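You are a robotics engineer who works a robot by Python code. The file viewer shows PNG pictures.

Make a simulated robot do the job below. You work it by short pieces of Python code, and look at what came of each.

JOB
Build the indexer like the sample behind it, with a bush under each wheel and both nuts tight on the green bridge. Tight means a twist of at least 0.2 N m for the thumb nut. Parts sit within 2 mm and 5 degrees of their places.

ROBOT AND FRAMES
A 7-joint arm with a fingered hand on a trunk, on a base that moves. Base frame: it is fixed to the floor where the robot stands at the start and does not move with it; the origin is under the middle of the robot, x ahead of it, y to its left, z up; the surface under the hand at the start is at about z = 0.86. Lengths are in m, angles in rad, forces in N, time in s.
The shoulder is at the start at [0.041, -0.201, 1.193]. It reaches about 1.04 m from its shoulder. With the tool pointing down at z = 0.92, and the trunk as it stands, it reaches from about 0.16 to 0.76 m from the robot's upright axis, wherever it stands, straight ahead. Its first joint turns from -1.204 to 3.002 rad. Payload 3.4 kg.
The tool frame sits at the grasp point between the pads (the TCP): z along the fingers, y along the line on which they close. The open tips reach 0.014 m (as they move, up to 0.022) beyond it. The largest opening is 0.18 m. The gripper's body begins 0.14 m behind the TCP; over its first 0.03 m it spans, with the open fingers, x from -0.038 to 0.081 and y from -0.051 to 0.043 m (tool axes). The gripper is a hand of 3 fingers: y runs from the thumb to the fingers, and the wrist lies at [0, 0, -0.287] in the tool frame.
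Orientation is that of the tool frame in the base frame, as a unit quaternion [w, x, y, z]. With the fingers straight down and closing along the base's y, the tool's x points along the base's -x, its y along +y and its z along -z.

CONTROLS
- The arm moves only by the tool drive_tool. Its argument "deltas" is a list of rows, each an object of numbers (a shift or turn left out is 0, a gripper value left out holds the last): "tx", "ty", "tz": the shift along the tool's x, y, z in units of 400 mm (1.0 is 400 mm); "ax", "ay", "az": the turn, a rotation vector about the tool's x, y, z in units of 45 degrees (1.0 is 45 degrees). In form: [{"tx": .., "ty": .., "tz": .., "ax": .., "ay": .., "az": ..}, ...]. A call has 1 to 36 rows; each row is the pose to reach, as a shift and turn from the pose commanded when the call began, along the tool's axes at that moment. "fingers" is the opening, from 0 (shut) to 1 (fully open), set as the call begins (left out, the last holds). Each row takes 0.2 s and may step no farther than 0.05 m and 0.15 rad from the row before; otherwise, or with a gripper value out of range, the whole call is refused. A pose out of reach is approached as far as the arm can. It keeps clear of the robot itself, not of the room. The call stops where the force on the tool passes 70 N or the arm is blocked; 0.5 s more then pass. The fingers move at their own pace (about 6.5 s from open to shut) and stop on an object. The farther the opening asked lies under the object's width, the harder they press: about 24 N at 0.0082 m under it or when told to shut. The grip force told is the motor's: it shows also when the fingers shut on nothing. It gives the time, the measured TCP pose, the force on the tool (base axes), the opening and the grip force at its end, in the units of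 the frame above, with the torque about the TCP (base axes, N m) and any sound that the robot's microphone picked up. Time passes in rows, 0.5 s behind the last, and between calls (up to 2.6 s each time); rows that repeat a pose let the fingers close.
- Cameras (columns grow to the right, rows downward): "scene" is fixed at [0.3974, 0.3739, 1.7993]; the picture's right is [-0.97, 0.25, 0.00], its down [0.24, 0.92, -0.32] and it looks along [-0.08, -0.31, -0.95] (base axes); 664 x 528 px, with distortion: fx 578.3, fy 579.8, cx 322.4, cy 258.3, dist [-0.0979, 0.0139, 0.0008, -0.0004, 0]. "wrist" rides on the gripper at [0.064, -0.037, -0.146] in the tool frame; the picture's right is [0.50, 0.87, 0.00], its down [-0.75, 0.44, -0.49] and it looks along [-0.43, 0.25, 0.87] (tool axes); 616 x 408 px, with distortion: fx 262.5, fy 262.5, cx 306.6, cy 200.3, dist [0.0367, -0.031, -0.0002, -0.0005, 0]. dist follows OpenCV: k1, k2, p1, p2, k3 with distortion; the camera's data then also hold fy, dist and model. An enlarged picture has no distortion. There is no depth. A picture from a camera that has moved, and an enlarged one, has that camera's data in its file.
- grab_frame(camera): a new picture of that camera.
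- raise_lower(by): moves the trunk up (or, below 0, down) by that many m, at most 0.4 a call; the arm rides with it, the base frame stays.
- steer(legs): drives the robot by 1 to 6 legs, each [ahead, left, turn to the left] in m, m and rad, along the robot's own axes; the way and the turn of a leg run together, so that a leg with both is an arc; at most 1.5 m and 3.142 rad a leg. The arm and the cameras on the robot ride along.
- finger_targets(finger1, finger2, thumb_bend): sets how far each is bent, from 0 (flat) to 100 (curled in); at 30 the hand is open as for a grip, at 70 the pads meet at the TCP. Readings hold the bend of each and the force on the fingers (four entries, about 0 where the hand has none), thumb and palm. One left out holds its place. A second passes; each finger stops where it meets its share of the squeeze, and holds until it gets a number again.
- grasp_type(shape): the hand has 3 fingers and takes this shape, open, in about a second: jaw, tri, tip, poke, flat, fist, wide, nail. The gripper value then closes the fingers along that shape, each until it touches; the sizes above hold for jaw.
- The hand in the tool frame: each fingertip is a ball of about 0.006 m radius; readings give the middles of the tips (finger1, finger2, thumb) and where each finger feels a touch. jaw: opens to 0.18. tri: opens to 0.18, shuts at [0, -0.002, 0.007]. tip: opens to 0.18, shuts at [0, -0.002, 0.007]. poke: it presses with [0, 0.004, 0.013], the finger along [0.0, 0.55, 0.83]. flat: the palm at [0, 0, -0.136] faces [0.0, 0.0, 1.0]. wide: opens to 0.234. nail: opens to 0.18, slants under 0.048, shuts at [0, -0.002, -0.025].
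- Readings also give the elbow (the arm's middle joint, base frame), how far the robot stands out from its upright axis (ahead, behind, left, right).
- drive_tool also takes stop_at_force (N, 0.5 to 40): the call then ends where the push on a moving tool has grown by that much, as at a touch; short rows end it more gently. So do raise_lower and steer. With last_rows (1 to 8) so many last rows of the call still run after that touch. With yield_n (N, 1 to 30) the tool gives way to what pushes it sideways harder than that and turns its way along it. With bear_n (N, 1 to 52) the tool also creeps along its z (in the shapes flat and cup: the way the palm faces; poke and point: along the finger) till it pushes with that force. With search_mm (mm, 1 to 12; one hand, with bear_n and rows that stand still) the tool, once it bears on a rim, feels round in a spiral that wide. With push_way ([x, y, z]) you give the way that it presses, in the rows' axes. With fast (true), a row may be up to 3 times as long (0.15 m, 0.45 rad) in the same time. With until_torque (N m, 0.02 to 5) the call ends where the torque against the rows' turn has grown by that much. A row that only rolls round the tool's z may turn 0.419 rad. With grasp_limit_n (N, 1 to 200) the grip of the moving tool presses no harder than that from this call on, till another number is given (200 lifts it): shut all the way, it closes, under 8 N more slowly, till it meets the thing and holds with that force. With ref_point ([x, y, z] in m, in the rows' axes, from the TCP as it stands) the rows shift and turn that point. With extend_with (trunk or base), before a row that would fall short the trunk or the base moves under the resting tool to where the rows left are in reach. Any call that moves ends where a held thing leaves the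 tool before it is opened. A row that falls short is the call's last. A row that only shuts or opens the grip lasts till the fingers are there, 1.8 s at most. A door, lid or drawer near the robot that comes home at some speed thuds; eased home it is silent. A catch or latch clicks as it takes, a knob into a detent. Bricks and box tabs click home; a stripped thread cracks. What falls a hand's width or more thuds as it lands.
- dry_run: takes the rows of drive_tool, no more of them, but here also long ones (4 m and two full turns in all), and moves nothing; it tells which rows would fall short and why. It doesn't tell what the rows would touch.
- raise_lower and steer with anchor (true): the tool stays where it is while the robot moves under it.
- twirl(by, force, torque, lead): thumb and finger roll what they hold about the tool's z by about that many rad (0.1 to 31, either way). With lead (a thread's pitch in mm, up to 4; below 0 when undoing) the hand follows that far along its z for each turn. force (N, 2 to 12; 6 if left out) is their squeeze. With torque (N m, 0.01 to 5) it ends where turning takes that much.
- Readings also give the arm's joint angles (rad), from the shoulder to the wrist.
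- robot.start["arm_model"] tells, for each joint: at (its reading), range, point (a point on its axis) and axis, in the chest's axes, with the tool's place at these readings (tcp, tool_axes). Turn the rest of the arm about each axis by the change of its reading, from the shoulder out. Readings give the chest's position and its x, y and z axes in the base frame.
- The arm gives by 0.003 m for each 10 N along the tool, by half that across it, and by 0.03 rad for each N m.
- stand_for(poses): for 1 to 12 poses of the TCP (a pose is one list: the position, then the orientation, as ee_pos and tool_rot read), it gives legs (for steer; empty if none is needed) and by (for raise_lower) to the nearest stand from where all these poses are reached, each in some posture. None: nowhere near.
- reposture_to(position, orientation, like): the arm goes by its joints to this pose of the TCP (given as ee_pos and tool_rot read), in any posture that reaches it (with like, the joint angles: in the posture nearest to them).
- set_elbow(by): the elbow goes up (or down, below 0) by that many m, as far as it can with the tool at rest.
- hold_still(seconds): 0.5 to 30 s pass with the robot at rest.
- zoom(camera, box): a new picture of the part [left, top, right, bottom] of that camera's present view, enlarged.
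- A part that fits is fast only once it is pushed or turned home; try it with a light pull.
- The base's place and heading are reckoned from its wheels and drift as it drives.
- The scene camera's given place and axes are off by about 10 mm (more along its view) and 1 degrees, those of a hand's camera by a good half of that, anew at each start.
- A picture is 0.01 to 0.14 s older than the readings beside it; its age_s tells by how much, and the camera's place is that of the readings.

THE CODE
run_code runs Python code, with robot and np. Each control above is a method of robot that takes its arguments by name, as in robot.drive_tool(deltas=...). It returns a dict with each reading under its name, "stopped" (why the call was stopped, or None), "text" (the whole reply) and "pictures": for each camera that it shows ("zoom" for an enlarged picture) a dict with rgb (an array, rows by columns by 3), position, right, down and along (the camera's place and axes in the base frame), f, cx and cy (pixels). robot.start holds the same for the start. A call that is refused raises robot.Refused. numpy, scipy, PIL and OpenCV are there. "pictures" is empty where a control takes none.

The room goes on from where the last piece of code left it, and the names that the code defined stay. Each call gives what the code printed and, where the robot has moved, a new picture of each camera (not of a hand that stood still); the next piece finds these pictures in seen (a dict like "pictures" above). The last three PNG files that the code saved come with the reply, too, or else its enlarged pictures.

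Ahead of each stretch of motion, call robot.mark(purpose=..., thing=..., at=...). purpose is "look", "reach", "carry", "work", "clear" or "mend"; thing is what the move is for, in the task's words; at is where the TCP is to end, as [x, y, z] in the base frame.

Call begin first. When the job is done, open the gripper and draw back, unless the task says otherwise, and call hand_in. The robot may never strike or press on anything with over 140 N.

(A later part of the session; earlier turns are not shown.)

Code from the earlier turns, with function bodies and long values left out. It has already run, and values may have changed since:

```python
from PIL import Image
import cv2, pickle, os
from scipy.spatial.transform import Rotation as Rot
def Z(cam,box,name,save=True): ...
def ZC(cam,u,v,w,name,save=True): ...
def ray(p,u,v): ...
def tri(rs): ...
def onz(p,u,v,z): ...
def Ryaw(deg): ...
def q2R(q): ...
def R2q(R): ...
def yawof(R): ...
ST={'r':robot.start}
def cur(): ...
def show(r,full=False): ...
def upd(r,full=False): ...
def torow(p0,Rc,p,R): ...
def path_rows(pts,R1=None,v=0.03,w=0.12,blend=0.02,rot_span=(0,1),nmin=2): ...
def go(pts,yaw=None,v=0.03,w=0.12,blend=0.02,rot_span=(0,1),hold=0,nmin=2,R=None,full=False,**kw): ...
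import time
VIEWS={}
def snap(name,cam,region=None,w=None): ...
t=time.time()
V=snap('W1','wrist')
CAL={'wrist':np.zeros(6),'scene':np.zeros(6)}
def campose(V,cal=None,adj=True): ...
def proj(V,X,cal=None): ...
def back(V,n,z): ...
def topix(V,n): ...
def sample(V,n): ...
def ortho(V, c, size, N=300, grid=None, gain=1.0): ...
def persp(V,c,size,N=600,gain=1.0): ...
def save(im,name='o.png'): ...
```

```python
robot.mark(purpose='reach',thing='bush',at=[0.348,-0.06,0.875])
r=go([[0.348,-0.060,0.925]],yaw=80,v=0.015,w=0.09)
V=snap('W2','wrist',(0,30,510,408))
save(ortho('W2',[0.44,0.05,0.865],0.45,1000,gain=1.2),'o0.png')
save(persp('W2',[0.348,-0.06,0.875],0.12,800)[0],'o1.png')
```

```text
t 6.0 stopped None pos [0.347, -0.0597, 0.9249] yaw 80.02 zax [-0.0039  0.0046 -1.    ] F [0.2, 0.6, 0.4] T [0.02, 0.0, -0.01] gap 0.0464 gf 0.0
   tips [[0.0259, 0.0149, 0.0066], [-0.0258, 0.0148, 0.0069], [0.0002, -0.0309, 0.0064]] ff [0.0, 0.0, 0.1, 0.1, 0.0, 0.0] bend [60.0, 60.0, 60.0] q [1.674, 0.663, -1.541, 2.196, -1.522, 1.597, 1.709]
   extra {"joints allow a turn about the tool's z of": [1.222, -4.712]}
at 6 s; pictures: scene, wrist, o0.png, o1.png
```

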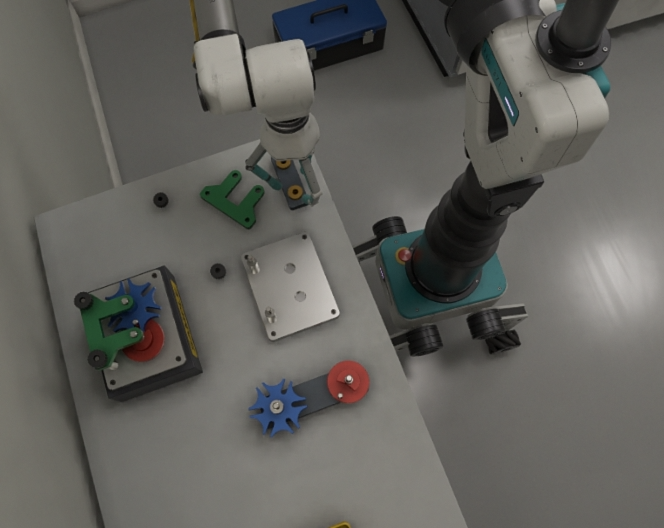

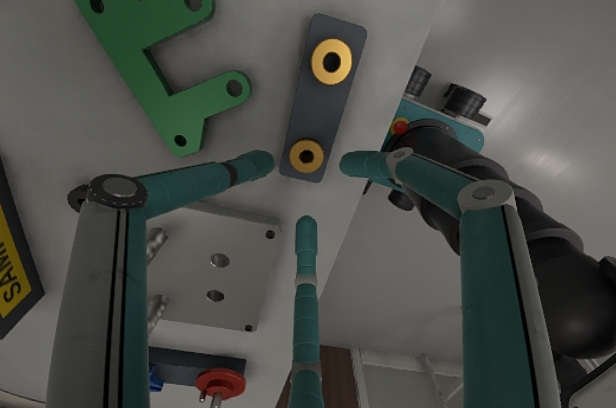

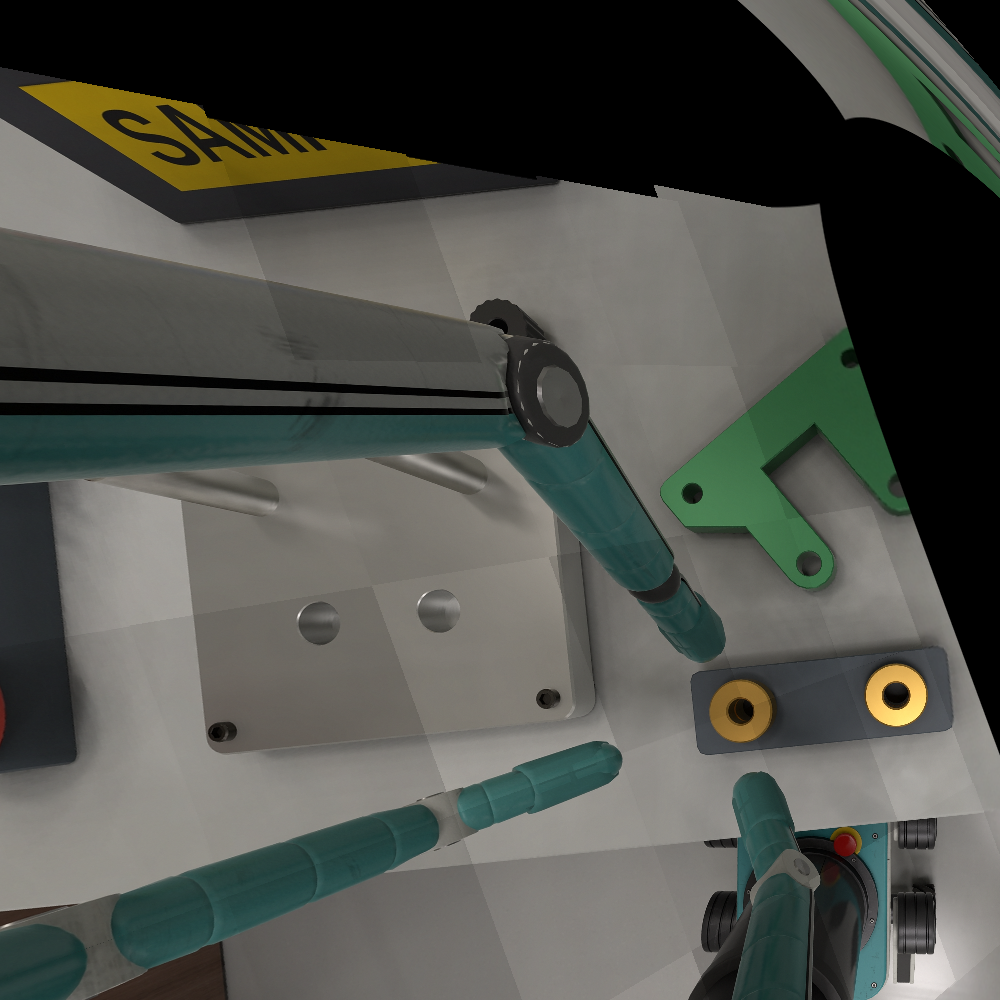

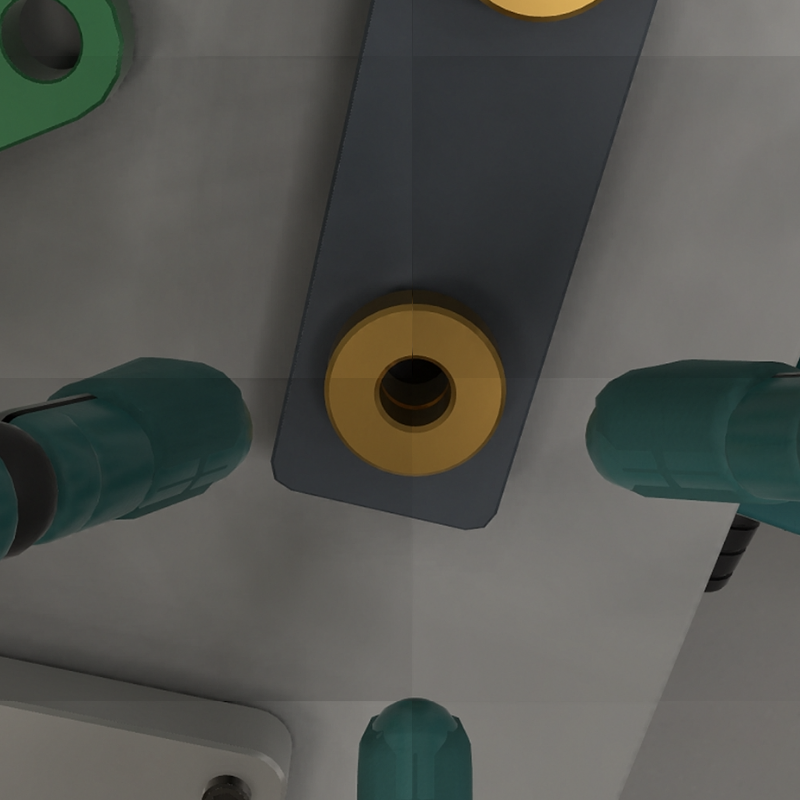

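```python
from scipy.optimize import least_squares
from scipy.ndimage import gaussian_filter1d, gaussian_filter, map_coordinates
def cfit(V,X0,r,search=0.002,dr=0.0008,sign=0,arc=None,chan=None):
    """Hough-like search then robust edge fit of a level circle; returns centre, radius, rms, edge points"""
    if isinstance(V,str): V=VIEWS[V]
    X0=np.array(X0,float); size=2*(r+dr+search)+0.002; res=0.00008; N=int(size/res); size=N*res
    im=ortho(V,X0,size,N).astype(np.float32)
    im=np.sqrt(im+4)
    if chan is not None: im=(im@np.array(chan,float))[...,None]
    gx=np.stack([gaussian_filter(im[...,k],1.5,order=(0,1)) for k in range(im.shape[2])],-1)
    gy=np.stack([gaussian_filter(im[...,k],1.5,order=(1,0)) for k in range(im.shape[2])],-1)
    th=np.radians(np.arange(0,360,3) if arc is None else np.concatenate([np.arange(a,b,3) for a,b in arc]))
    du=-np.sin(th);dv=-np.cos(th)
    def G(u,v,du,dv,order=0):
        if order==0:
            ui=np.clip(np.round(u).astype(int),0,N-1);vi=np.clip(np.round(v).astype(int),0,N-1)
            g=gx[vi,ui]*du[...,None]+gy[vi,ui]*dv[...,None]
        else:
            g=np.stack([map_coordinates(gx[...,k],[v,u],order=1)*du+map_coordinates(gy[...,k],[v,u],order=1)*dv for k in range(gx.shape[2])],-1)
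        return np.linalg.norm(g,axis=-1) if sign==0 else np.maximum(sign*g.mean(-1),0)
    c0=(N-1)/2;S=np.arange(-search/res,search/res+0.1,1.5);best=(-1,)
    for rr in np.arange((r-dr)/res,(r+dr)/res+.01,1.0):
        u=c0+S[:,None,None]+0*S[None,:,None]+rr*du;v=c0+S[None,:,None]+0*S[:,None,None]+rr*dv
        sc=np.sqrt(G(u,v,du+0*u,dv+0*u)).mean(-1);i,j=np.unravel_index(sc.argmax(),sc.shape)
        if sc[i,j]>best[0]: best=(sc[i,j],c0+S[i],c0+S[j],rr)
    _,cu,cv,rr=best
    for it in range(2):
        o=np.arange(-3,3.01,0.25)
        u=cu+(rr+o[None,:])*du[:,None];v=cv+(rr+o[None,:])*dv[:,None]
        g=G(u,v,du[:,None]+0*u,dv[:,None]+0*u,1);k=g.argmax(1);ok=(k>0)&(k<len(o)-1)
        pu=u[np.arange(len(k)),k][ok];pv=v[np.arange(len(k)),k][ok]
        f=least_squares(lambda a:np.hypot(pu-a[0],pv-a[1])-a[2],[cu,cv,rr],loss='soft_l1',f_scale=0.5);cu,cv,rr=f.x
    X=np.array([X0[0]-(cv-c0)*res,X0[1]-(cu-c0)*res,X0[2]])
    return X,rr*res,np.sqrt(np.mean(f.fun**2))*res,ok.mean()
def thumb(V,X,r,label,N=200,gain=1.3):
    size=r*3.2;im=ortho(V,X,size,N,gain=gain)
    for t in np.radians(np.arange(0,360,15)):
        cv2.circle(im,(int(round(((N-1)/2+r/size*N*np.cos(t))*16)),int(round(((N-1)/2+r/size*N*np.sin(t))*16))),10,(255,0,255),-1,cv2.LINE_AA,4)
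    cv2.putText(im,label,(2,12),0,0.42,(255,255,0),1);return im
def montage(ims,nc=6,name='m.png'):
    while len(ims)%nc: ims=ims+[np.zeros_like(ims[0])]
    save(np.vstack([np.hstack(ims[i:i+nc]) for i in range(0,len(ims),nc)]),name)
OBS={}
def obs(vn,name,X0,r,store=True,**kw):
    X,rr,e,fr=cfit(vn,X0,r,**kw)
    if store: OBS[(vn,name)]=proj(VIEWS[vn],X)
    print(vn,name,X,'r %.2f e %.2f ok %.2f'%(rr*1e3,e*1e3,fr))
    TH.append(thumb(vn,X,rr,vn+' '+name));return X,rr
def px(u,v,c=(0.47,0.09,0.865),s=0.56,N=1000): return np.array([c[0]-(v-(N-1)/2)*s/N,c[1]-(u-(N-1)/2)*s/N,c[2]])
G={'S0':dict(bush1=(880,726),bush2=(766,738),hole1=(524,664),hole2=(432,674),scA=(612,731),scC=(362,758),scD=(342,571),scB=(592,544),a1=(871,566),a2=(801,626),s1=(832,467),s2=(711,571),nut1=(851,317),nut2=(573,450)),
'W0':dict(bush1=(892,708),bush2=(772,720),hole1=(532,642),hole2=(437,652),scA=(618,711),scB=(600,520),a1=(894,544),a2=(822,605),s1=(855,443),s2=(730,550),nut1=(870,287),nut2=(581,423)),
'W1':dict(bush1=(889,704),bush2=(767,717),hole1=(525,639),hole2=(430,649),scA=(612,708),scB=(592,514),scC=(351,735),a1=(892,540),a2=(819,602),s1=(852,438),nut1=(867,276),nut2=(573,416))}
G2=dict(bush1=(896,694),bush2=(741,711),hole1=(439,611),hole2=(319,623),scA=(546,698),scC=(218,732),a2=(809,564),s2=(692,493))
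RAD=dict(bu=0.0131,ho=0.0094,sc=0.0044,a1=0.0054,a2=0.0054,s1=0.0044,s2=0.0044,nu=0.0045)
for i,vn in enumerate(['S0','W0','W1','W2']):
    if i!=3: TH=[]
    for k,uv in (G[vn] if vn!='W2' else G2).items():
        X0=px(*uv) if vn!='W2' else px(*uv,(0.44,0.05,0.865),0.45)
        obs(vn,k,X0,RAD[k[:2]],search=0.0008,dr=0.0006)
    montage(TH,6,'m%d.png'%min(i,2))
```

```text
S0 bush1 [ 0.3429 -0.1232  0.865 ] r 13.14 e 0.07 ok 0.99
S0 bush2 [ 0.3362 -0.0592  0.865 ] r 12.94 e 0.11 ok 0.73
S0 hole1 [0.378  0.0763 0.865 ] r 9.55 e 0.04 ok 0.99
S0 hole2 [0.3725 0.128  0.865 ] r 9.55 e 0.03 ok 0.97
S0 scA [0.3405 0.027  0.865 ] r 4.16 e 0.04 ok 1.00
S0 scC [0.3254 0.1668 0.865 ] r 4.19 e 0.03 ok 1.00
S0 scD [0.43   0.1781 0.865 ] r 4.17 e 0.03 ok 1.00
S0 scB [0.4447 0.0382 0.865 ] r 4.15 e 0.06 ok 0.91
S0 a1 [ 0.4328 -0.1178  0.865 ] r 5.27 e 0.12 ok 0.85
S0 a2 [ 0.3995 -0.0789  0.865 ] r 5.65 e 0.06 ok 0.88
S0 s1 [ 0.4878 -0.0959  0.865 ] r 4.25 e 0.10 ok 0.88
S0 s2 [ 0.4298 -0.0281  0.865 ] r 4.32 e 0.10 ok 0.85
S0 nut1 [ 0.5722 -0.1068  0.865 ] r 4.35 e 0.05 ok 0.92
S0 nut2 [0.4977 0.0491 0.865 ] r 4.80 e 0.05 ok 0.97
W0 bush1 [ 0.3534 -0.1294  0.865 ] r 12.97 e 0.02 ok 1.00
W0 bush2 [ 0.3465 -0.0625  0.865 ] r 12.96 e 0.03 ok 1.00
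W0 hole1 [0.39   0.0721 0.865 ] r 9.76 e 0.04 ok 0.98
W0 hole2 [0.3848 0.125  0.865 ] r 9.20 e 0.08 ok 0.94
W0 scA [0.3515 0.0238 0.865 ] r 4.30 e 0.02 ok 1.00
W0 scB [0.4586 0.0344 0.865 ] r 4.28 e 0.05 ok 0.97
W0 a1 [ 0.4454 -0.1307  0.865 ] r 5.76 e 0.05 ok 0.97
W0 a2 [ 0.4112 -0.0902  0.865 ] r 5.75 e 0.03 ok 1.00
W0 s1 [ 0.5014 -0.1086  0.865 ] r 4.73 e 0.05 ok 0.93
W0 s2 [ 0.4421 -0.0386  0.865 ] r 4.72 e 0.04 ok 1.00
W0 nut1 [ 0.5891 -0.1172  0.865 ] r 4.58 e 0.09 ok 0.79
W0 nut2 [0.5129 0.0448 0.865 ] r 4.90 e 0.05 ok 0.87
W1 bush1 [ 0.3557 -0.1278  0.865 ] r 13.24 e 0.03 ok 1.00
W1 bush2 [ 0.3486 -0.0594  0.865 ] r 13.23 e 0.02 ok 1.00
W1 hole1 [0.3921 0.0758 0.865 ] r 9.90 e 0.06 ok 0.92
W1 hole2 [0.3864 0.1291 0.865 ] r 9.56 e 0.08 ok 0.84
W1 scA [0.3532 0.0275 0.865 ] r 4.37 e 0.05 ok 1.00
W1 scB [0.4621 0.0385 0.865 ] r 4.34 e 0.05 ok 0.92
W1 scC [0.3382 0.1732 0.865 ] r 4.40 e 0.07 ok 0.93
W1 a1 [ 0.4474 -0.1297  0.865 ] r 5.56 e 0.08 ok 0.95
W1 a2 [ 0.413  -0.0888  0.865 ] r 5.81 e 0.04 ok 1.00
W1 s1 [ 0.504  -0.1073  0.865 ] r 4.47 e 0.08 ok 0.82
W1 nut1 [ 0.5953 -0.1156  0.865 ] r 4.57 e 0.05 ok 0.97
W1 nut2 [0.5169 0.0488 0.865 ] r 4.51 e 0.07 ok 0.90
W2 bush1 [ 0.352  -0.1283  0.865 ] r 13.60 e 0.02 ok 1.00
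W2 bush2 [ 0.3448 -0.0581  0.865 ] r 13.53 e 0.02 ok 0.88
W2 hole1 [0.3901 0.0772 0.865 ] r 9.59 e 0.09 ok 0.85
W2 hole2 [0.3845 0.1311 0.865 ] r 9.50 e 0.08 ok 0.85
W2 scA [0.3505 0.0292 0.865 ] r 4.47 e 0.06 ok 0.95
W2 scC [0.3353 0.1775 0.865 ] r 3.86 e 0.06 ok 0.94
W2 a2 [ 0.4114 -0.089   0.865 ] r 5.86 e 0.02 ok 1.00
W2 s2 [ 0.443  -0.0365  0.865 ] r 4.81 e 0.03 ok 1.00
at 6 s; pictures: m0.png, m1.png, m2.png
```

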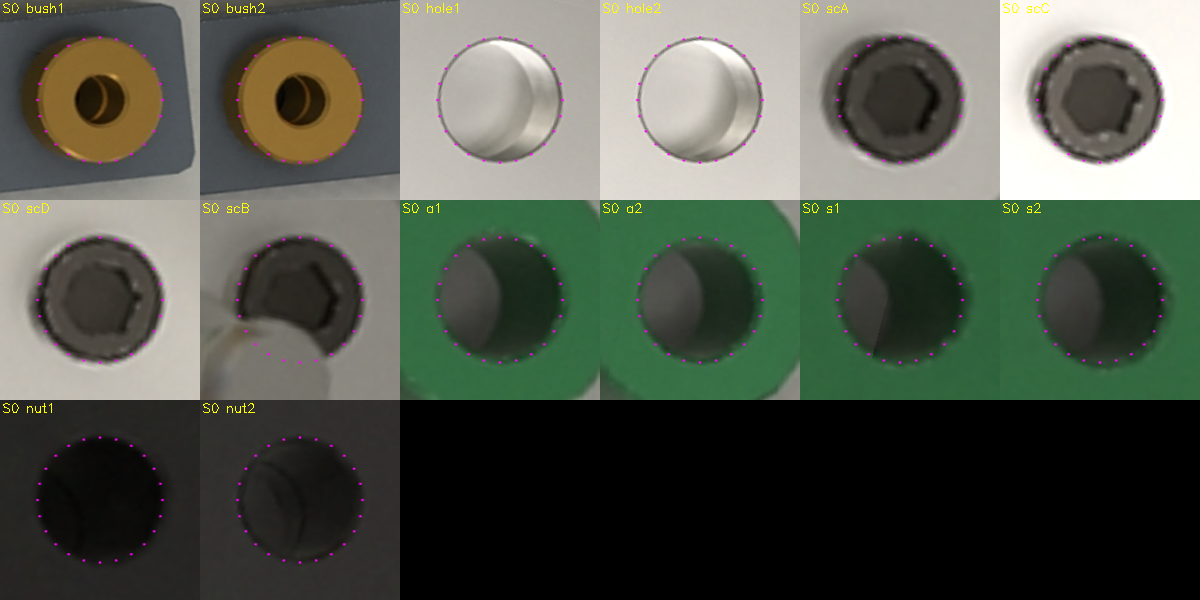

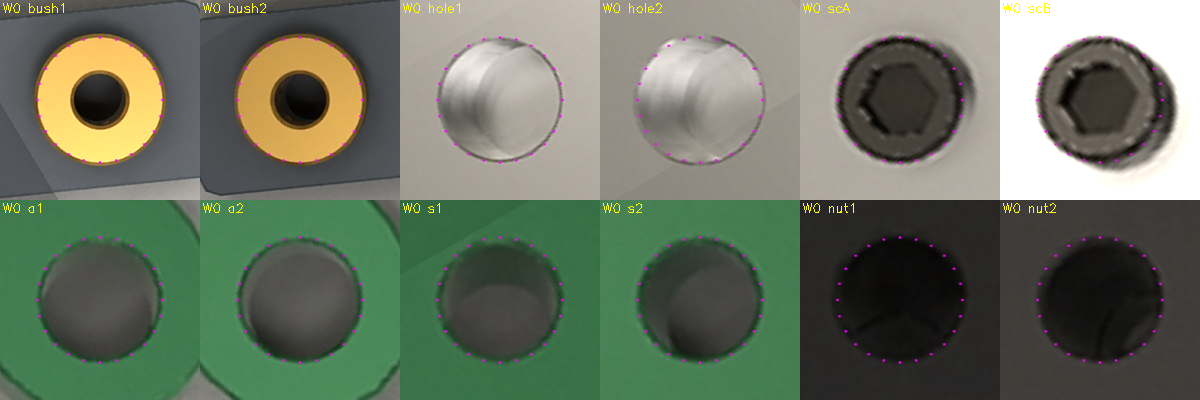

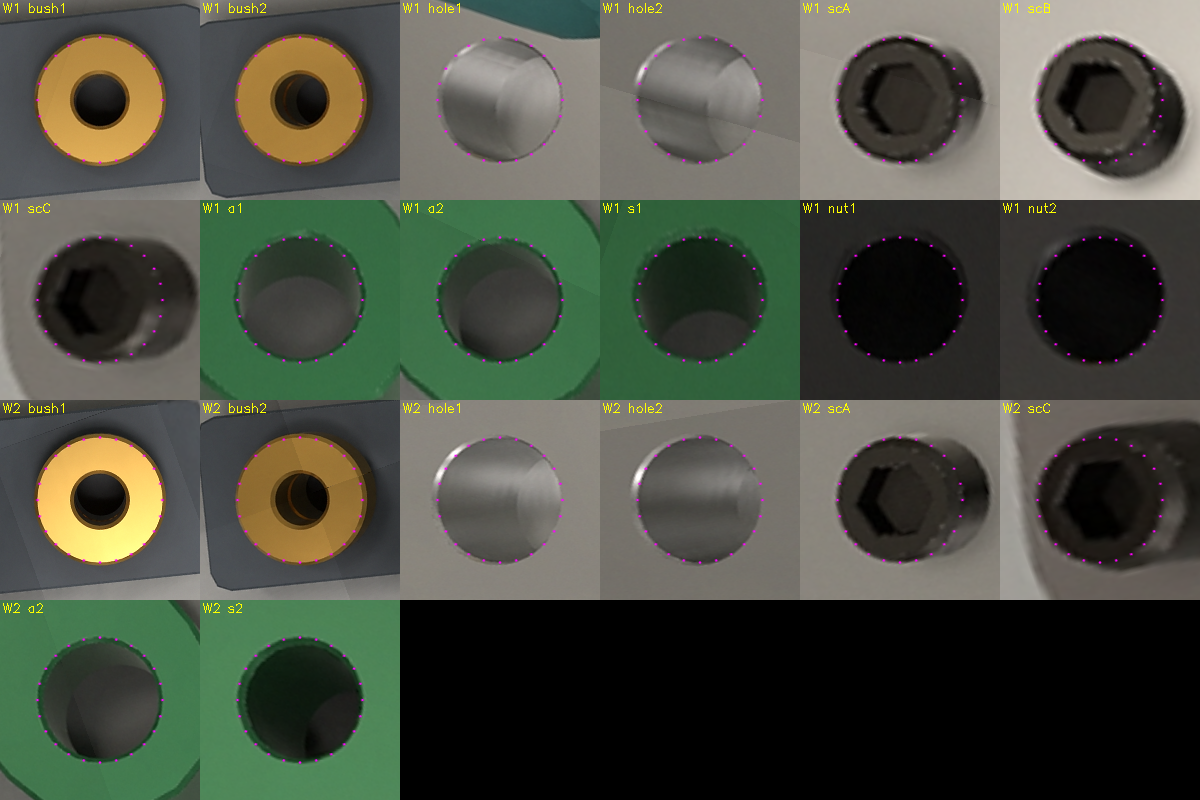

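```python
OBS.pop(('W2','scC'))
LM={};WT={};TIPOBS=[];SAMEZ=[['bush1','bush2'],['hole1','hole2'],['scA','scB','scC','scD'],['a1','a2','s1','s2'],['nut1','nut2']];FIXZ={}
def toolpose(V):
    """tool pose from the picture's camera pose (more digits than tool_rot)"""
    o,R=campose(V,np.zeros(6),adj=False); Rt=R@MOUNT[1].T; return o-Rt@MOUNT[0],Rt
ms=[]
for n in ['W0','W1','W2']:
    V=VIEWS[n];o,R=campose(V,np.zeros(6));Rt=q2R(V['rd']['tool_rot']);ms.append((Rt.T@(o-V['rd']['ee_pos']),Rt.T@R));print(ms[-1][0],Rot.from_matrix(ms[-1][1]).as_rotvec())
MOUNT=(np.mean([m[0] for m in ms],0),Rot.from_matrix([m[1] for m in ms]).mean().as_matrix())
def BA(sp=0.0003,sr=0.002,verbose=True):
    names=sorted({k for _,k in OBS}); vns=sorted({v for v,_ in OBS if VIEWS[v]['cam']=='wrist'})
    for k in names:
        if k not in LM:
            v=[v for v,kk in OBS if kk==k][-1]; LM[k]=back(VIEWS[v],OBS[(v,k)],0.87)
    L0=np.array([LM[k] for k in names])
    x0=np.r_[CAL['wrist'],CAL['scene'],np.concatenate([VIEWS[v].get('adj',np.zeros(6)) for v in vns]),L0.ravel()]
    def unpack(x):
        CAL['wrist']=x[:6];CAL['scene']=x[6:12]
        for i,v in enumerate(vns): VIEWS[v]['adj']=x[12+6*i:18+6*i]
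        L=x[12+6*len(vns):].reshape(-1,3)
        for k,X in zip(names,L): LM[k]=X
        return L
    def f(x):
        L=unpack(x);res=[];cp={v:campose(VIEWS[v]) for v in {v for v,_ in OBS}}
        for (v,k),n in OBS.items():
            o,R=cp[v];c=(LM[k]-o)@R;res.append((c[:2]/c[2]-n)*c[2]/WT.get((v,k),0.00006 if k[:4]=='bush' and v[0]=='W' else 0.00018))
        Rc=MOUNT[1]@Rot.from_rotvec(x[3:6]).as_matrix();oc=MOUNT[0]+MOUNT[1]@x[:3]
        for X,n,s in TIPOBS:
            c=(X-oc)@Rc;res.append((c[:2]/c[2]-n)*c[2]/s)
        for g in SAMEZ:
            z=np.array([LM[k][2] for k in g if k in names]);res.append((z-z.mean())/0.0001)
        for k,(z,s) in FIXZ.items(): res.append([(LM[k][2]-z)/s])
        res+=[x[:3]/0.004,x[3:6]/0.008,x[6:9]/0.01,x[9:12]/0.015,(L-L0).ravel()/0.1]
        for v in vns: a=VIEWS[v]['adj'];res+=[a[:3]/sp,a[3:]/sr]
        return np.concatenate(res)
    s=least_squares(f,x0,loss='soft_l1',f_scale=2,x_scale=0.001);r=f(s.x)
    sd=np.sqrt(np.diag(np.linalg.inv(s.jac.T@s.jac)))
    print('cost',s.cost,'n',len(r),'wrist',s.x[:6]*1e3,'+-',sd[:6]*1e3);print('scene',s.x[6:12]*1e3)
    if verbose:
        for v in vns: print(v,VIEWS[v]['adj']*1e3)
        for i,k in enumerate(names): print(k,LM[k],sd[12+6*len(vns)+3*i:][:3]*1e3)
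    for i,k in enumerate(OBS):
        if np.linalg.norm(r[2*i:2*i+2])>3: print('big',k,r[2*i:2*i+2])
BA()
def t2w(V,X):
    p,R=toolpose(V)
    if 'adj' in V: a=V['adj'];R=Rot.from_rotvec(a[3:]).as_matrix()@R;p=p+a[:3]
    return p+np.array(X)@R.T
def w2t(V,X):
    p,R=toolpose(V)
    if 'adj' in V: a=V['adj'];R=Rot.from_rotvec(a[3:]).as_matrix()@R;p=p+a[:3]
    return (np.array(X)-p)@R
ims=[]
for vn in ['W0','W2']:
  V=VIEWS[vn]
  for tp in V['rd']['fingertips']:
    im,to,fr=persp(V,t2w(V,tp),0.03,400,1.5);cv2.circle(im,(200,200),80,(255,0,255),1,cv2.LINE_AA);ims.append(im)
montage(ims,3)
```

```text
[ 0.0632 -0.0351 -0.1466] [-0.4637 -0.2685  1.0233]
[ 0.0638 -0.0377 -0.1468] [-0.468  -0.2712  1.0232]
[ 0.064  -0.0356 -0.1455] [-0.4651 -0.2676  1.0224]
cost 9.438890788919283 n 176 wrist [-0.8575 -2.8256 -0.5981 -6.9727  0.4202 -1.2196] +- [0.685  1.9997 3.301  2.444  3.8082 5.5437]
scene [ -3.948    2.6787  -4.6899  11.7972 -10.705    5.7904]
W0 [ 0.0826  0.0257  0.1263  0.4686 -0.989   0.0854]
W1 [-0.1571 -0.1143 -0.5383 -1.5283  1.3591 -0.2145]
W2 [ 0.0662  0.0855  0.3067  1.4619 -0.1322  0.2007]
a1 [ 0.445  -0.1309  0.8716] [0.6217 0.6835 3.9407]
a2 [ 0.4114 -0.0912  0.8716] [0.5983 0.5795 3.9396]
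bush1 [ 0.3552 -0.1293  0.8832] [0.5997 0.5031 3.916 ]
bush2 [ 0.3485 -0.0654  0.8832] [0.6601 0.569  3.9122]
hole1 [0.3903 0.0668 0.8756] [1.2803 0.8172 3.9376]
hole2 [0.385  0.1185 0.8756] [1.5833 0.9374 3.9395]
nut1 [ 0.5839 -0.1174  0.8778] [0.8182 1.4513 3.9749]
nut2 [0.5095 0.0397 0.8778] [1.1776 1.1775 3.9727]
s1 [ 0.5002 -0.1091  0.8716] [0.6748 0.9706 3.9415]
s2 [ 0.4419 -0.0402  0.8716] [0.7551 0.7459 3.9393]
scA [0.353  0.0186 0.8784] [1.0246 0.7137 3.9267]
scB [0.4567 0.0293 0.8784] [1.0867 0.9048 3.9306]
scC [0.3385 0.1581 0.8784] [1.8352 1.0449 3.9293]
scD [0.4422 0.169  0.8784] [1.892  1.183  3.9298]
at 6 s; pictures: m.png
```

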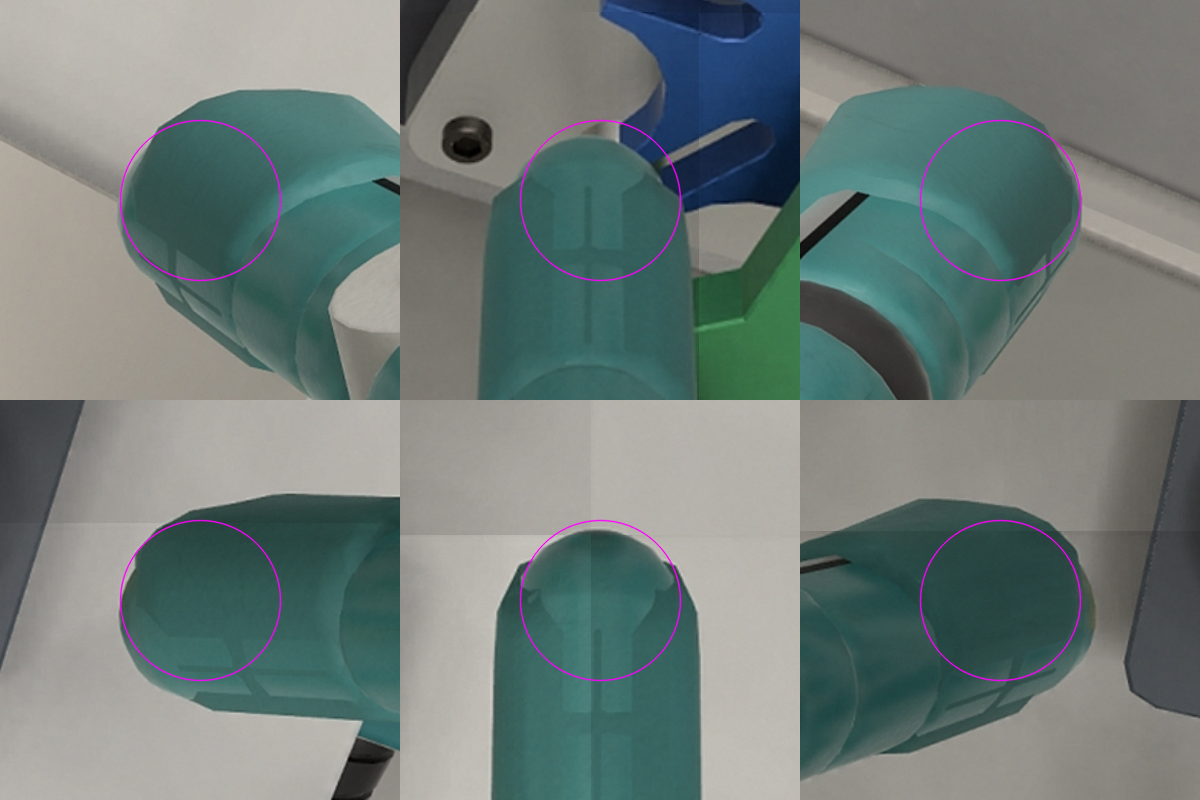

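```python
th=np.radians(29.45);e1=np.array([0.5,np.sqrt(3)/2,0]);h=np.array([-np.sqrt(3)/2,0.5,0])
MOUNT=(np.array([0.0637,-0.0368,-0.146]),np.array([e1,h*np.cos(th)-np.array([0,0,np.sin(th)]),h*np.sin(th)+np.array([0,0,np.cos(th)])]).T)
for n in ['W0','W1','W2']:
    V=VIEWS[n];p,R=toolpose(V);print(n,p,R[:,2],yawof(R),V['rd']['ee_pos'],q2R(V['rd']['tool_rot'])[:,2])
BA(0.00005,0.0001)
print(robot.start['pictures']['wrist']['position'],VIEWS['W0']['full']['position'],VIEWS['W2']['full']['position'],seen['wrist']['position'],ST['r']['pictures'].keys())
```

```text
W0 [ 0.4378 -0.0746  1.1358] [-0.0013  0.0005 -1.    ] -0.004888535957319049 [0.4375, -0.0761, 1.1354] [ 0.     0.002 -1.   ]
W1 [ 0.3708 -0.0603  1.0122] [ 0.0005  0.     -1.    ] 39.95838654595797 [0.37, -0.0599, 1.0112] [-0.0012 -0.0026 -1.    ]
W2 [ 0.3456 -0.06    0.9243] [-0.0039  0.0034 -1.    ] 80.08315293231944 [0.347, -0.0597, 0.9249] [-0.0039  0.0046 -1.    ]
cost 53.790365139124276 n 176 wrist [ -1.116   -3.5126  -1.3396 -11.3093  -8.0042  12.3033] +- [0.5074 1.9862 3.3525 1.7776 3.2835 3.8217]
scene [-10.3891   0.2306  -4.8819   8.8153  -7.7234  21.7691]
W0 [ 0.0755  0.0195  0.022   0.0285 -0.069   0.0074]
W1 [-0.3163 -0.1075 -0.1895 -0.0804  0.0674 -0.0128]
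W2 [ 0.0372  0.0644  0.0899  0.0317 -0.0163  0.0024]
a1 [ 0.4453 -0.1322  0.8731] [0.3265 0.5085 3.9232]
a2 [ 0.4124 -0.092   0.8731] [0.3232 0.4265 3.9221]
bush1 [ 0.3557 -0.1292  0.8844] [0.3091 0.2546 3.9008]
bush2 [ 0.3501 -0.0653  0.8844] [0.4073 0.3377 3.8975]
hole1 [0.3938 0.0659 0.8771] [0.9217 0.6634 3.915 ]
hole2 [0.3893 0.1176 0.8771] [1.1589 0.7562 3.9156]
nut1 [ 0.584  -0.1209  0.8799] [0.4688 1.1397 3.9582]
nut2 [0.5124 0.037  0.8799] [0.7701 1.0168 3.9557]
s1 [ 0.5008 -0.1113  0.8731] [0.3535 0.7732 3.9242]
s2 [ 0.4436 -0.0418  0.873 ] [0.4605 0.6149 3.9218]
scA [0.3558 0.0183 0.8803] [0.7372 0.5159 3.9136]
scB [0.4595 0.0274 0.8804] [0.7317 0.7847 3.916 ]
scC [0.3435 0.1582 0.8804] [1.3774 0.7816 3.9146]
scD [0.4473 0.1671 0.8804] [1.3663 1.0328 3.9157]
big ('W1', 'hole1') [-0.0656 -3.5869]
big ('W1', 'hole2') [-0.6246 -3.5908]
big ('W2', 'scA') [-0.5507  3.0398]
[ 0.3743 -0.1115  1.2819] [ 0.3743 -0.1115  1.2819] [ 0.3715 -0.1296  1.07  ] [ 0.3715 -0.1296  1.07  ] dict_keys([])
at 6 s; pictures: none, as the robot has not moved
```

```python
def tipfit(vn,i,arc,c0=(200,200),r0=78):
    V=VIEWS[vn];tp=np.array(V['rd']['fingertips'][i]);im,to,fr=persp(V,t2w(V,tp),0.03,400,1.5)
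    f=im.astype(float);g=gaussian_filter((f[...,1]-f[...,0])/(f[...,1]+f[...,0]+10),1.0);lum=gaussian_filter(f.sum(-1),1.0)
    P=[]
    for t in np.radians(np.arange(*arc,2)):
        rr=np.arange(r0-14,r0+14,0.25);u=c0[0]+rr*np.cos(t);v=c0[1]+rr*np.sin(t)
        pr=np.abs(np.gradient(map_coordinates(lum,[v,u],order=1)));k=pr.argmax();P.append((u[k],v[k]))
    P=np.array(P)
    s=least_squares(lambda a:np.r_[np.hypot(*(P-a[:2]).T)-a[2],(a[2]-80)*0.3],[*c0,r0],loss='soft_l1')
    for p in P: cv2.circle(im,tuple(int(round(a)) for a in p),1,(255,255,0),-1)
    cv2.circle(im,(int(round(s.x[0])),int(round(s.x[1]))),int(round(s.x[2])),(255,0,255),1,cv2.LINE_AA)
    print(vn,i,s.x);return im,tp,fr(*s.x[:2])
BA(0.0006,0.002,False)
out=[tipfit('W0',0,(140,200),(197,212)),tipfit('W0',1,(230,310),(195,215)),tipfit('W0',2,(-25,35),(203,210)),
     tipfit('W2',0,(105,210),(200,215)),tipfit('W2',1,(215,325),(198,208)),tipfit('W2',2,(-35,60),(216,212))]
montage([o[0] for o in out],3)
TIPOBS=[(o[1],o[2],0.0005) for o in out]
BA(0.0006,0.002)
def drawc(im,to,c,r,col=(255,0,255),step=6):
    t=np.radians(np.arange(0,360,step));P=to(np.array(c)+r*np.stack([np.cos(t),np.sin(t),0*t],-1))
    for p in P: cv2.circle(im,(int(round(p[0]*16)),int(round(p[1]*16))),12,col,-1,cv2.LINE_AA,4)
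ims=[]
for vn in['W2','S0']:
    im,to,fr=persp(vn,LM['bush2'],0.045,600,2)
    drawc(im,to,LM['bush2']-[0,0,0.0006],0.013);drawc(im,to,LM['bush2']-[0,0,0.008],0.013,(0,255,255));ims.append(im)
montage(ims,2,'m2.png')
```

```text
cost 7.231396234636384 n 176 wrist [-0.7401 -2.6403 -0.8196 -7.0451  0.4207 -1.4993] +- [0.8907 2.0691 3.3179 2.4682 3.8529 5.8035]
scene [ -3.9774   2.3853  -4.4007  11.796  -10.6258   5.5415]
W0 0 [189.8989 216.5337  73.8358]
W0 1 [182.5381 213.9813  80.5108]
W0 2 [194.0037 206.8261  80.9445]
W2 0 [196.2173 212.5309  82.5495]
W2 1 [191.1859 211.7447  85.3723]
W2 2 [210.0012 209.9298  79.2509]
cost 10.81544690661611 n 188 wrist [-0.7017 -3.5133 -0.8496 -7.0216  2.8644 -5.9486] +- [0.4966 0.4402 0.4919 2.1099 2.4288 2.4684]
scene [ -1.4897   1.4275  -4.0114  11.6319 -12.1758   0.7088]
W0 [ 0.3961 -0.1144  0.1626  0.1485 -1.0536  0.1145]
W1 [-0.1231 -0.1867 -0.6681 -0.9363  0.5178 -0.2362]
W2 [-0.2672  0.2997  0.4375  1.0402  0.2441  0.1948]
a1 [ 0.4448 -0.131   0.8716] [0.6147 0.5396 1.4625]
a2 [ 0.411  -0.0915  0.8716] [0.5168 0.5246 1.4609]
bush1 [ 0.355  -0.1299  0.8832] [0.518  0.4739 1.4014]
bush2 [ 0.348  -0.066   0.8832] [0.4821 0.5495 1.392 ]
hole1 [0.389  0.0663 0.8756] [0.6192 0.9866 1.4434]
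hole2 [0.3834 0.1179 0.8756] [0.7234 1.193  1.4458]
nut1 [ 0.5835 -0.1168  0.8778] [1.0453 0.8132 1.5138]
nut2 [0.5083 0.0399 0.8778] [0.8192 0.9968 1.5091]
s1 [ 0.4998 -0.1089  0.8716] [0.7493 0.6354 1.464 ]
s2 [ 0.4412 -0.0404  0.8716] [0.5735 0.6595 1.4606]
scA [0.352  0.0179 0.8784] [0.5454 0.806  1.4183]
scB [0.4556 0.0292 0.8785] [0.6611 0.8857 1.4256]
scC [0.3367 0.1573 0.8784] [0.8374 1.3542 1.4217]
scD [0.4404 0.1687 0.8784] [0.9104 1.4226 1.4244]
at 6 s; pictures: m.png, m2.png
```

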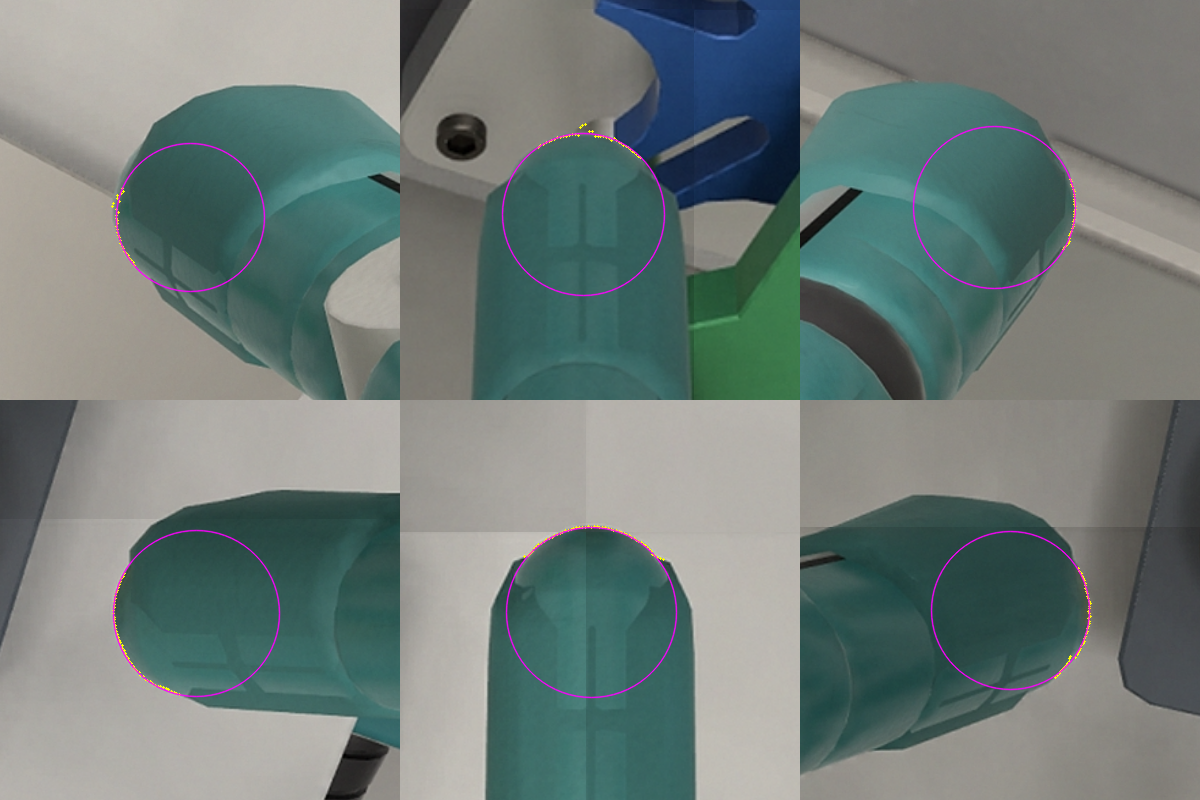

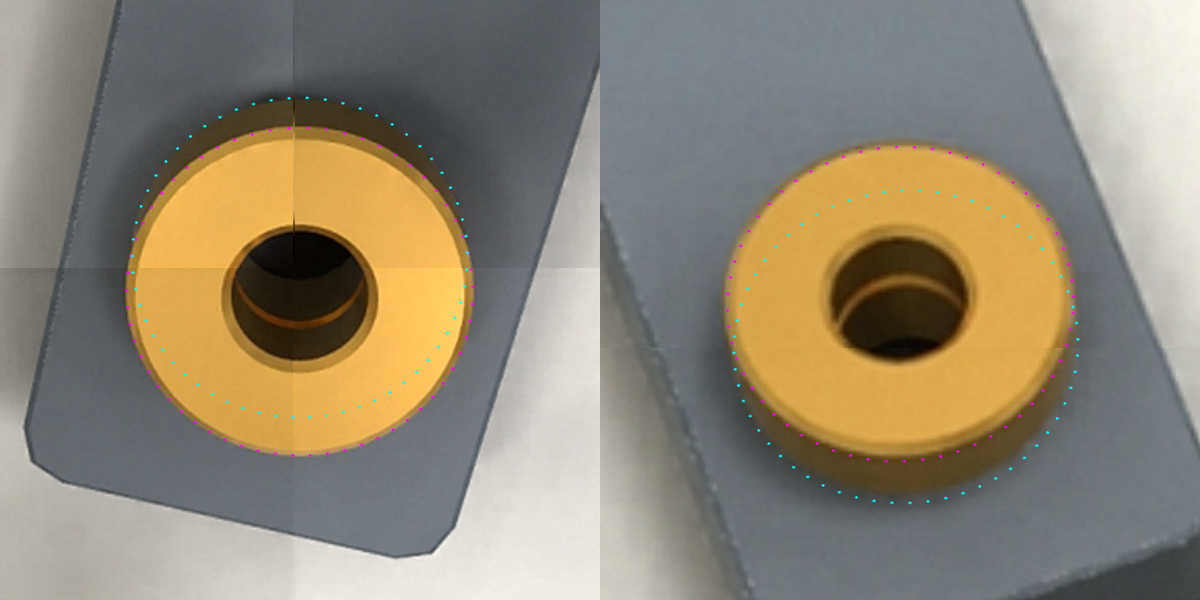

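```python
def viewpose(vn):
    V=VIEWS[vn];p=t2w(V,[0,0,0]);return p,(t2w(V,np.eye(3))-p).T
def setest(vn):
    ST['est']=viewpose(vn);p,R=ST['est'];print('est',vn,p,'yaw %.2f'%yawof(R),R[:,2])
def cur(): return ST['est']
def rdpose():
    r=ST['r']; return np.array(r['ee_pos']),q2R(r['tool_rot'])
def go(pts,yaw=None,v=0.03,w=0.12,blend=0.02,rot_span=(0,1),hold=0,nmin=2,R=None,full=False,**kw):
    R1=R if R is not None else (cur()[1] if yaw is None else Ryaw(yaw))
    rows=path_rows(pts,R1,v,w,blend,rot_span,nmin);rows+=[rows[-1]]*hold
    r=upd(robot.drive_tool(deltas=rows,**kw),full)
    ST['est']=(np.array(pts[-1],float),R1) if (r['stopped'] is None and 'bear_n' not in kw and 'yield_n' not in kw) else rdpose()
    return r
def still(n=1,full=False,**kw):
    r=upd(robot.drive_tool(deltas=[dict(tz=0.0)]*n,**kw),full)
    if 'bear_n' in kw or 'yield_n' in kw: ST['est']=rdpose()
    return r
LR=dict(bu=0.0124,ho=0.0093,sc=0.0041,a1=0.0055,a2=0.0055,s1=0.0046,s2=0.0046,nu=0.0044)
def locate(vn,names,search=0.0025,ba=True,name='m.png'):
    global TH;TH=[]
    for k in names: obs(vn,k,LM[k],LR.get(k,LR.get(k[:2])),search=search,dr=0.0002)
    montage(TH,6,name)
    if ba: BA(0.0006,0.002,False);setest(vn)
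setest('W2')
b=LM['bush2']
robot.mark(purpose='reach',thing='bush',at=[b[0],b[1],0.888])
r=go([[b[0],b[1],0.905],[b[0],b[1],0.891]],yaw=80,v=0.008,blend=0.01,fingers=0.19)
V=snap('W3','wrist',(100,0,410,408))
save(persp('W3',b,0.08,800,1.3)[0],'o1.png')
```

```text
est W2 [ 0.3454 -0.0597  0.9248] yaw 80.09 [-0.0042  0.0044 -1.    ]
t 7.5 stopped None pos [0.3501, -0.066, 0.8919] yaw 80.02 zax [ 0.0043  0.001  -1.    ] F [0.0, 0.4, 0.9] T [0.05, -0.01, 0.01] gap 0.0343 gf 0.0
   tips [[0.0195, 0.0123, 0.0065], [-0.0205, 0.0119, 0.007], [0.0002, -0.0227, 0.0068]] ff [0.0, 0.0, 0.0, 0.0, 0.1, 0.1] bend [62.0, 63.0, 62.0] q [1.637, 0.681, -1.595, 2.199, -1.599, 1.553, 1.693]
   extra {"joints allow a turn about the tool's z of": [1.222, -4.538]}
at 7 s; pictures: scene, wrist, o1.png
```

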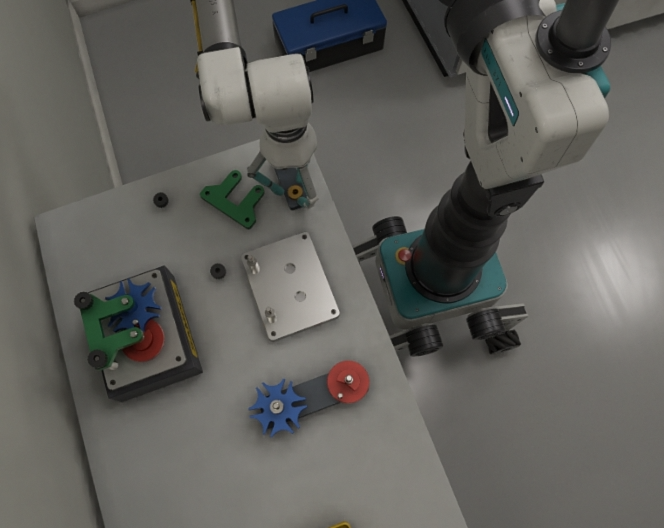

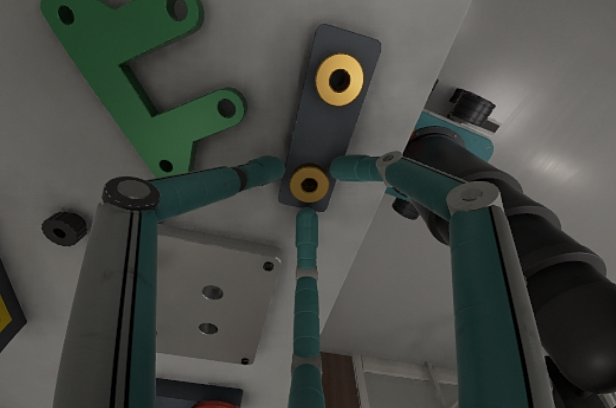

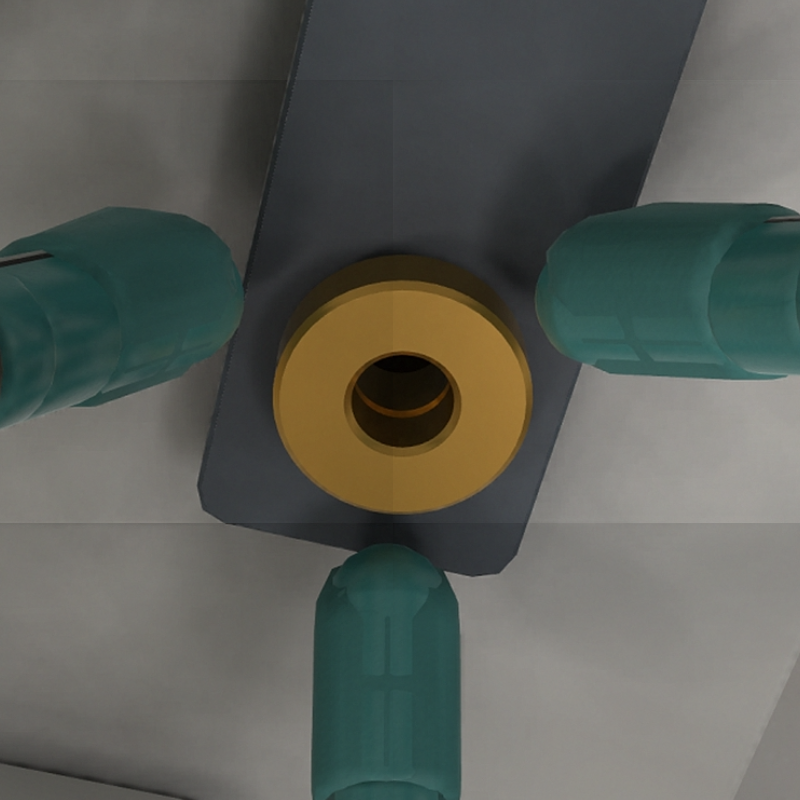

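```python
locate('W3',['bush1','bush2','a2','s2','scA','hole1','hole2'])
print(w2t(VIEWS['W3'],LM['bush2']),LM['bush2'],VIEWS['W3']['adj']*1e3,toolpose(VIEWS['W3']))
```

```text
W3 bush1 [ 0.3546 -0.1295  0.8832] r 12.34 e 0.02 ok 1.00
W3 bush2 [ 0.3475 -0.0654  0.8832] r 12.53 e 0.10 ok 0.90
W3 a2 [ 0.4105 -0.0911  0.8716] r 5.67 e 0.02 ok 1.00
W3 s2 [ 0.4406 -0.0401  0.8716] r 4.65 e 0.03 ok 1.00
W3 scA [0.3515 0.0181 0.8784] r 4.20 e 0.06 ok 0.97
W3 hole1 [0.3885 0.0663 0.8756] r 9.08 e 0.08 ok 0.93
W3 hole2 [0.3828 0.1183 0.8756] r 9.04 e 0.08 ok 0.97
cost 13.839877334861926 n 208 wrist [-0.5852 -3.431  -0.8934 -6.5042  2.3781 -5.8371] +- [0.4805 0.4081 0.4836 1.9112 2.3467 2.4412]
scene [ -2.7394   2.3382  -4.0027  12.7363 -10.7551   0.4308]
est W3 [ 0.3493 -0.0657  0.8917] yaw 80.09 [ 0.0037  0.0031 -1.    ]
[0.0007 0.0014 0.008 ] [ 0.3478 -0.0661  0.8837] [ 0.254  -0.3351 -0.0516  0.9727 -1.2285 -0.508 ] (array([ 0.349 , -0.0653,  0.8918]), array([[-0.1715, -0.9852,  0.0025],
       [-0.9852,  0.1715,  0.0021],
       [-0.0025, -0.0021, -1.    ]]))
at 7 s; pictures: m.png
```

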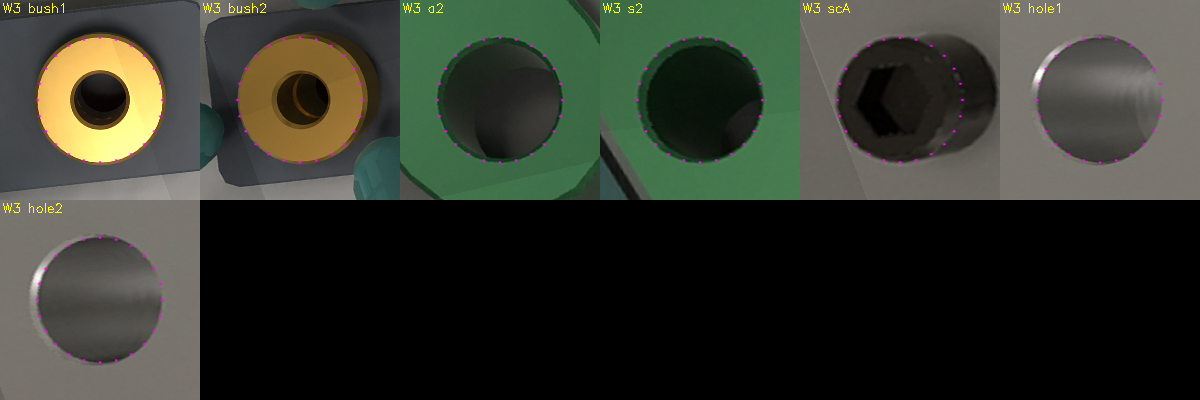

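```python
p,R=cur()
tgt=p+R@np.array([0.0008,0.0010,0.0034])
r=go([tgt],v=0.0015,hold=2,stop_at_force=2.5,full=False)
V=snap('W4','wrist',(205,40,410,240))
locate('W4',['bush1','bush2','a2'])
print(w2t(VIEWS['W4'],LM['bush2']))
save(persp('W4',LM['bush2'],0.08,800,1.3)[0],'o1.png')
```

```text
t 8.8 stopped None pos [0.3489, -0.0663, 0.8886] yaw 80.02 zax [ 0.0043  0.001  -1.    ] F [-0.7, -1.5, 1.1] T [-0.03, 0.0, -0.02] gap 0.0345 gf 0.0
   tips [[0.0195, 0.0123, 0.0065], [-0.0205, 0.0119, 0.007], [0.0002, -0.0227, 0.0068]] ff [1.0, 0.3, 0.0, 0.0, 0.1, 0.1] bend [62.0, 63.0, 62.0] q [1.63, 0.682, -1.599, 2.203, -1.607, 1.55, 1.695]
   extra {'mean force': [-0.33, -0.34, 0.7], 'touch': [[0.0207, 0.0111, 0.0135], None, None], "joints allow a turn about the tool's z of": [1.222, -4.538]}
W4 bush1 [ 0.3553 -0.1295  0.8837] r 12.32 e 0.02 ok 1.00
W4 bush2 [ 0.3485 -0.0656  0.8837] r 12.46 e 0.10 ok 0.86
W4 a2 [ 0.4114 -0.0913  0.8718] r 5.65 e 0.02 ok 1.00
cost 15.43070166268452 n 220 wrist [-0.5151 -3.4521 -0.8513 -6.678   2.0803 -5.8899] +- [0.4783 0.3996 0.4818 1.858  2.3382 2.4313]
scene [ -3.1106   2.2401  -3.8397  12.564  -10.5984   0.9348]
est W4 [ 0.3481 -0.0656  0.8878] yaw 80.06 [ 0.0016  0.0019 -1.    ]
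[0.0005 0.0001 0.004 ]
at 9 s; pictures: scene, wrist, m.png, o1.png
```

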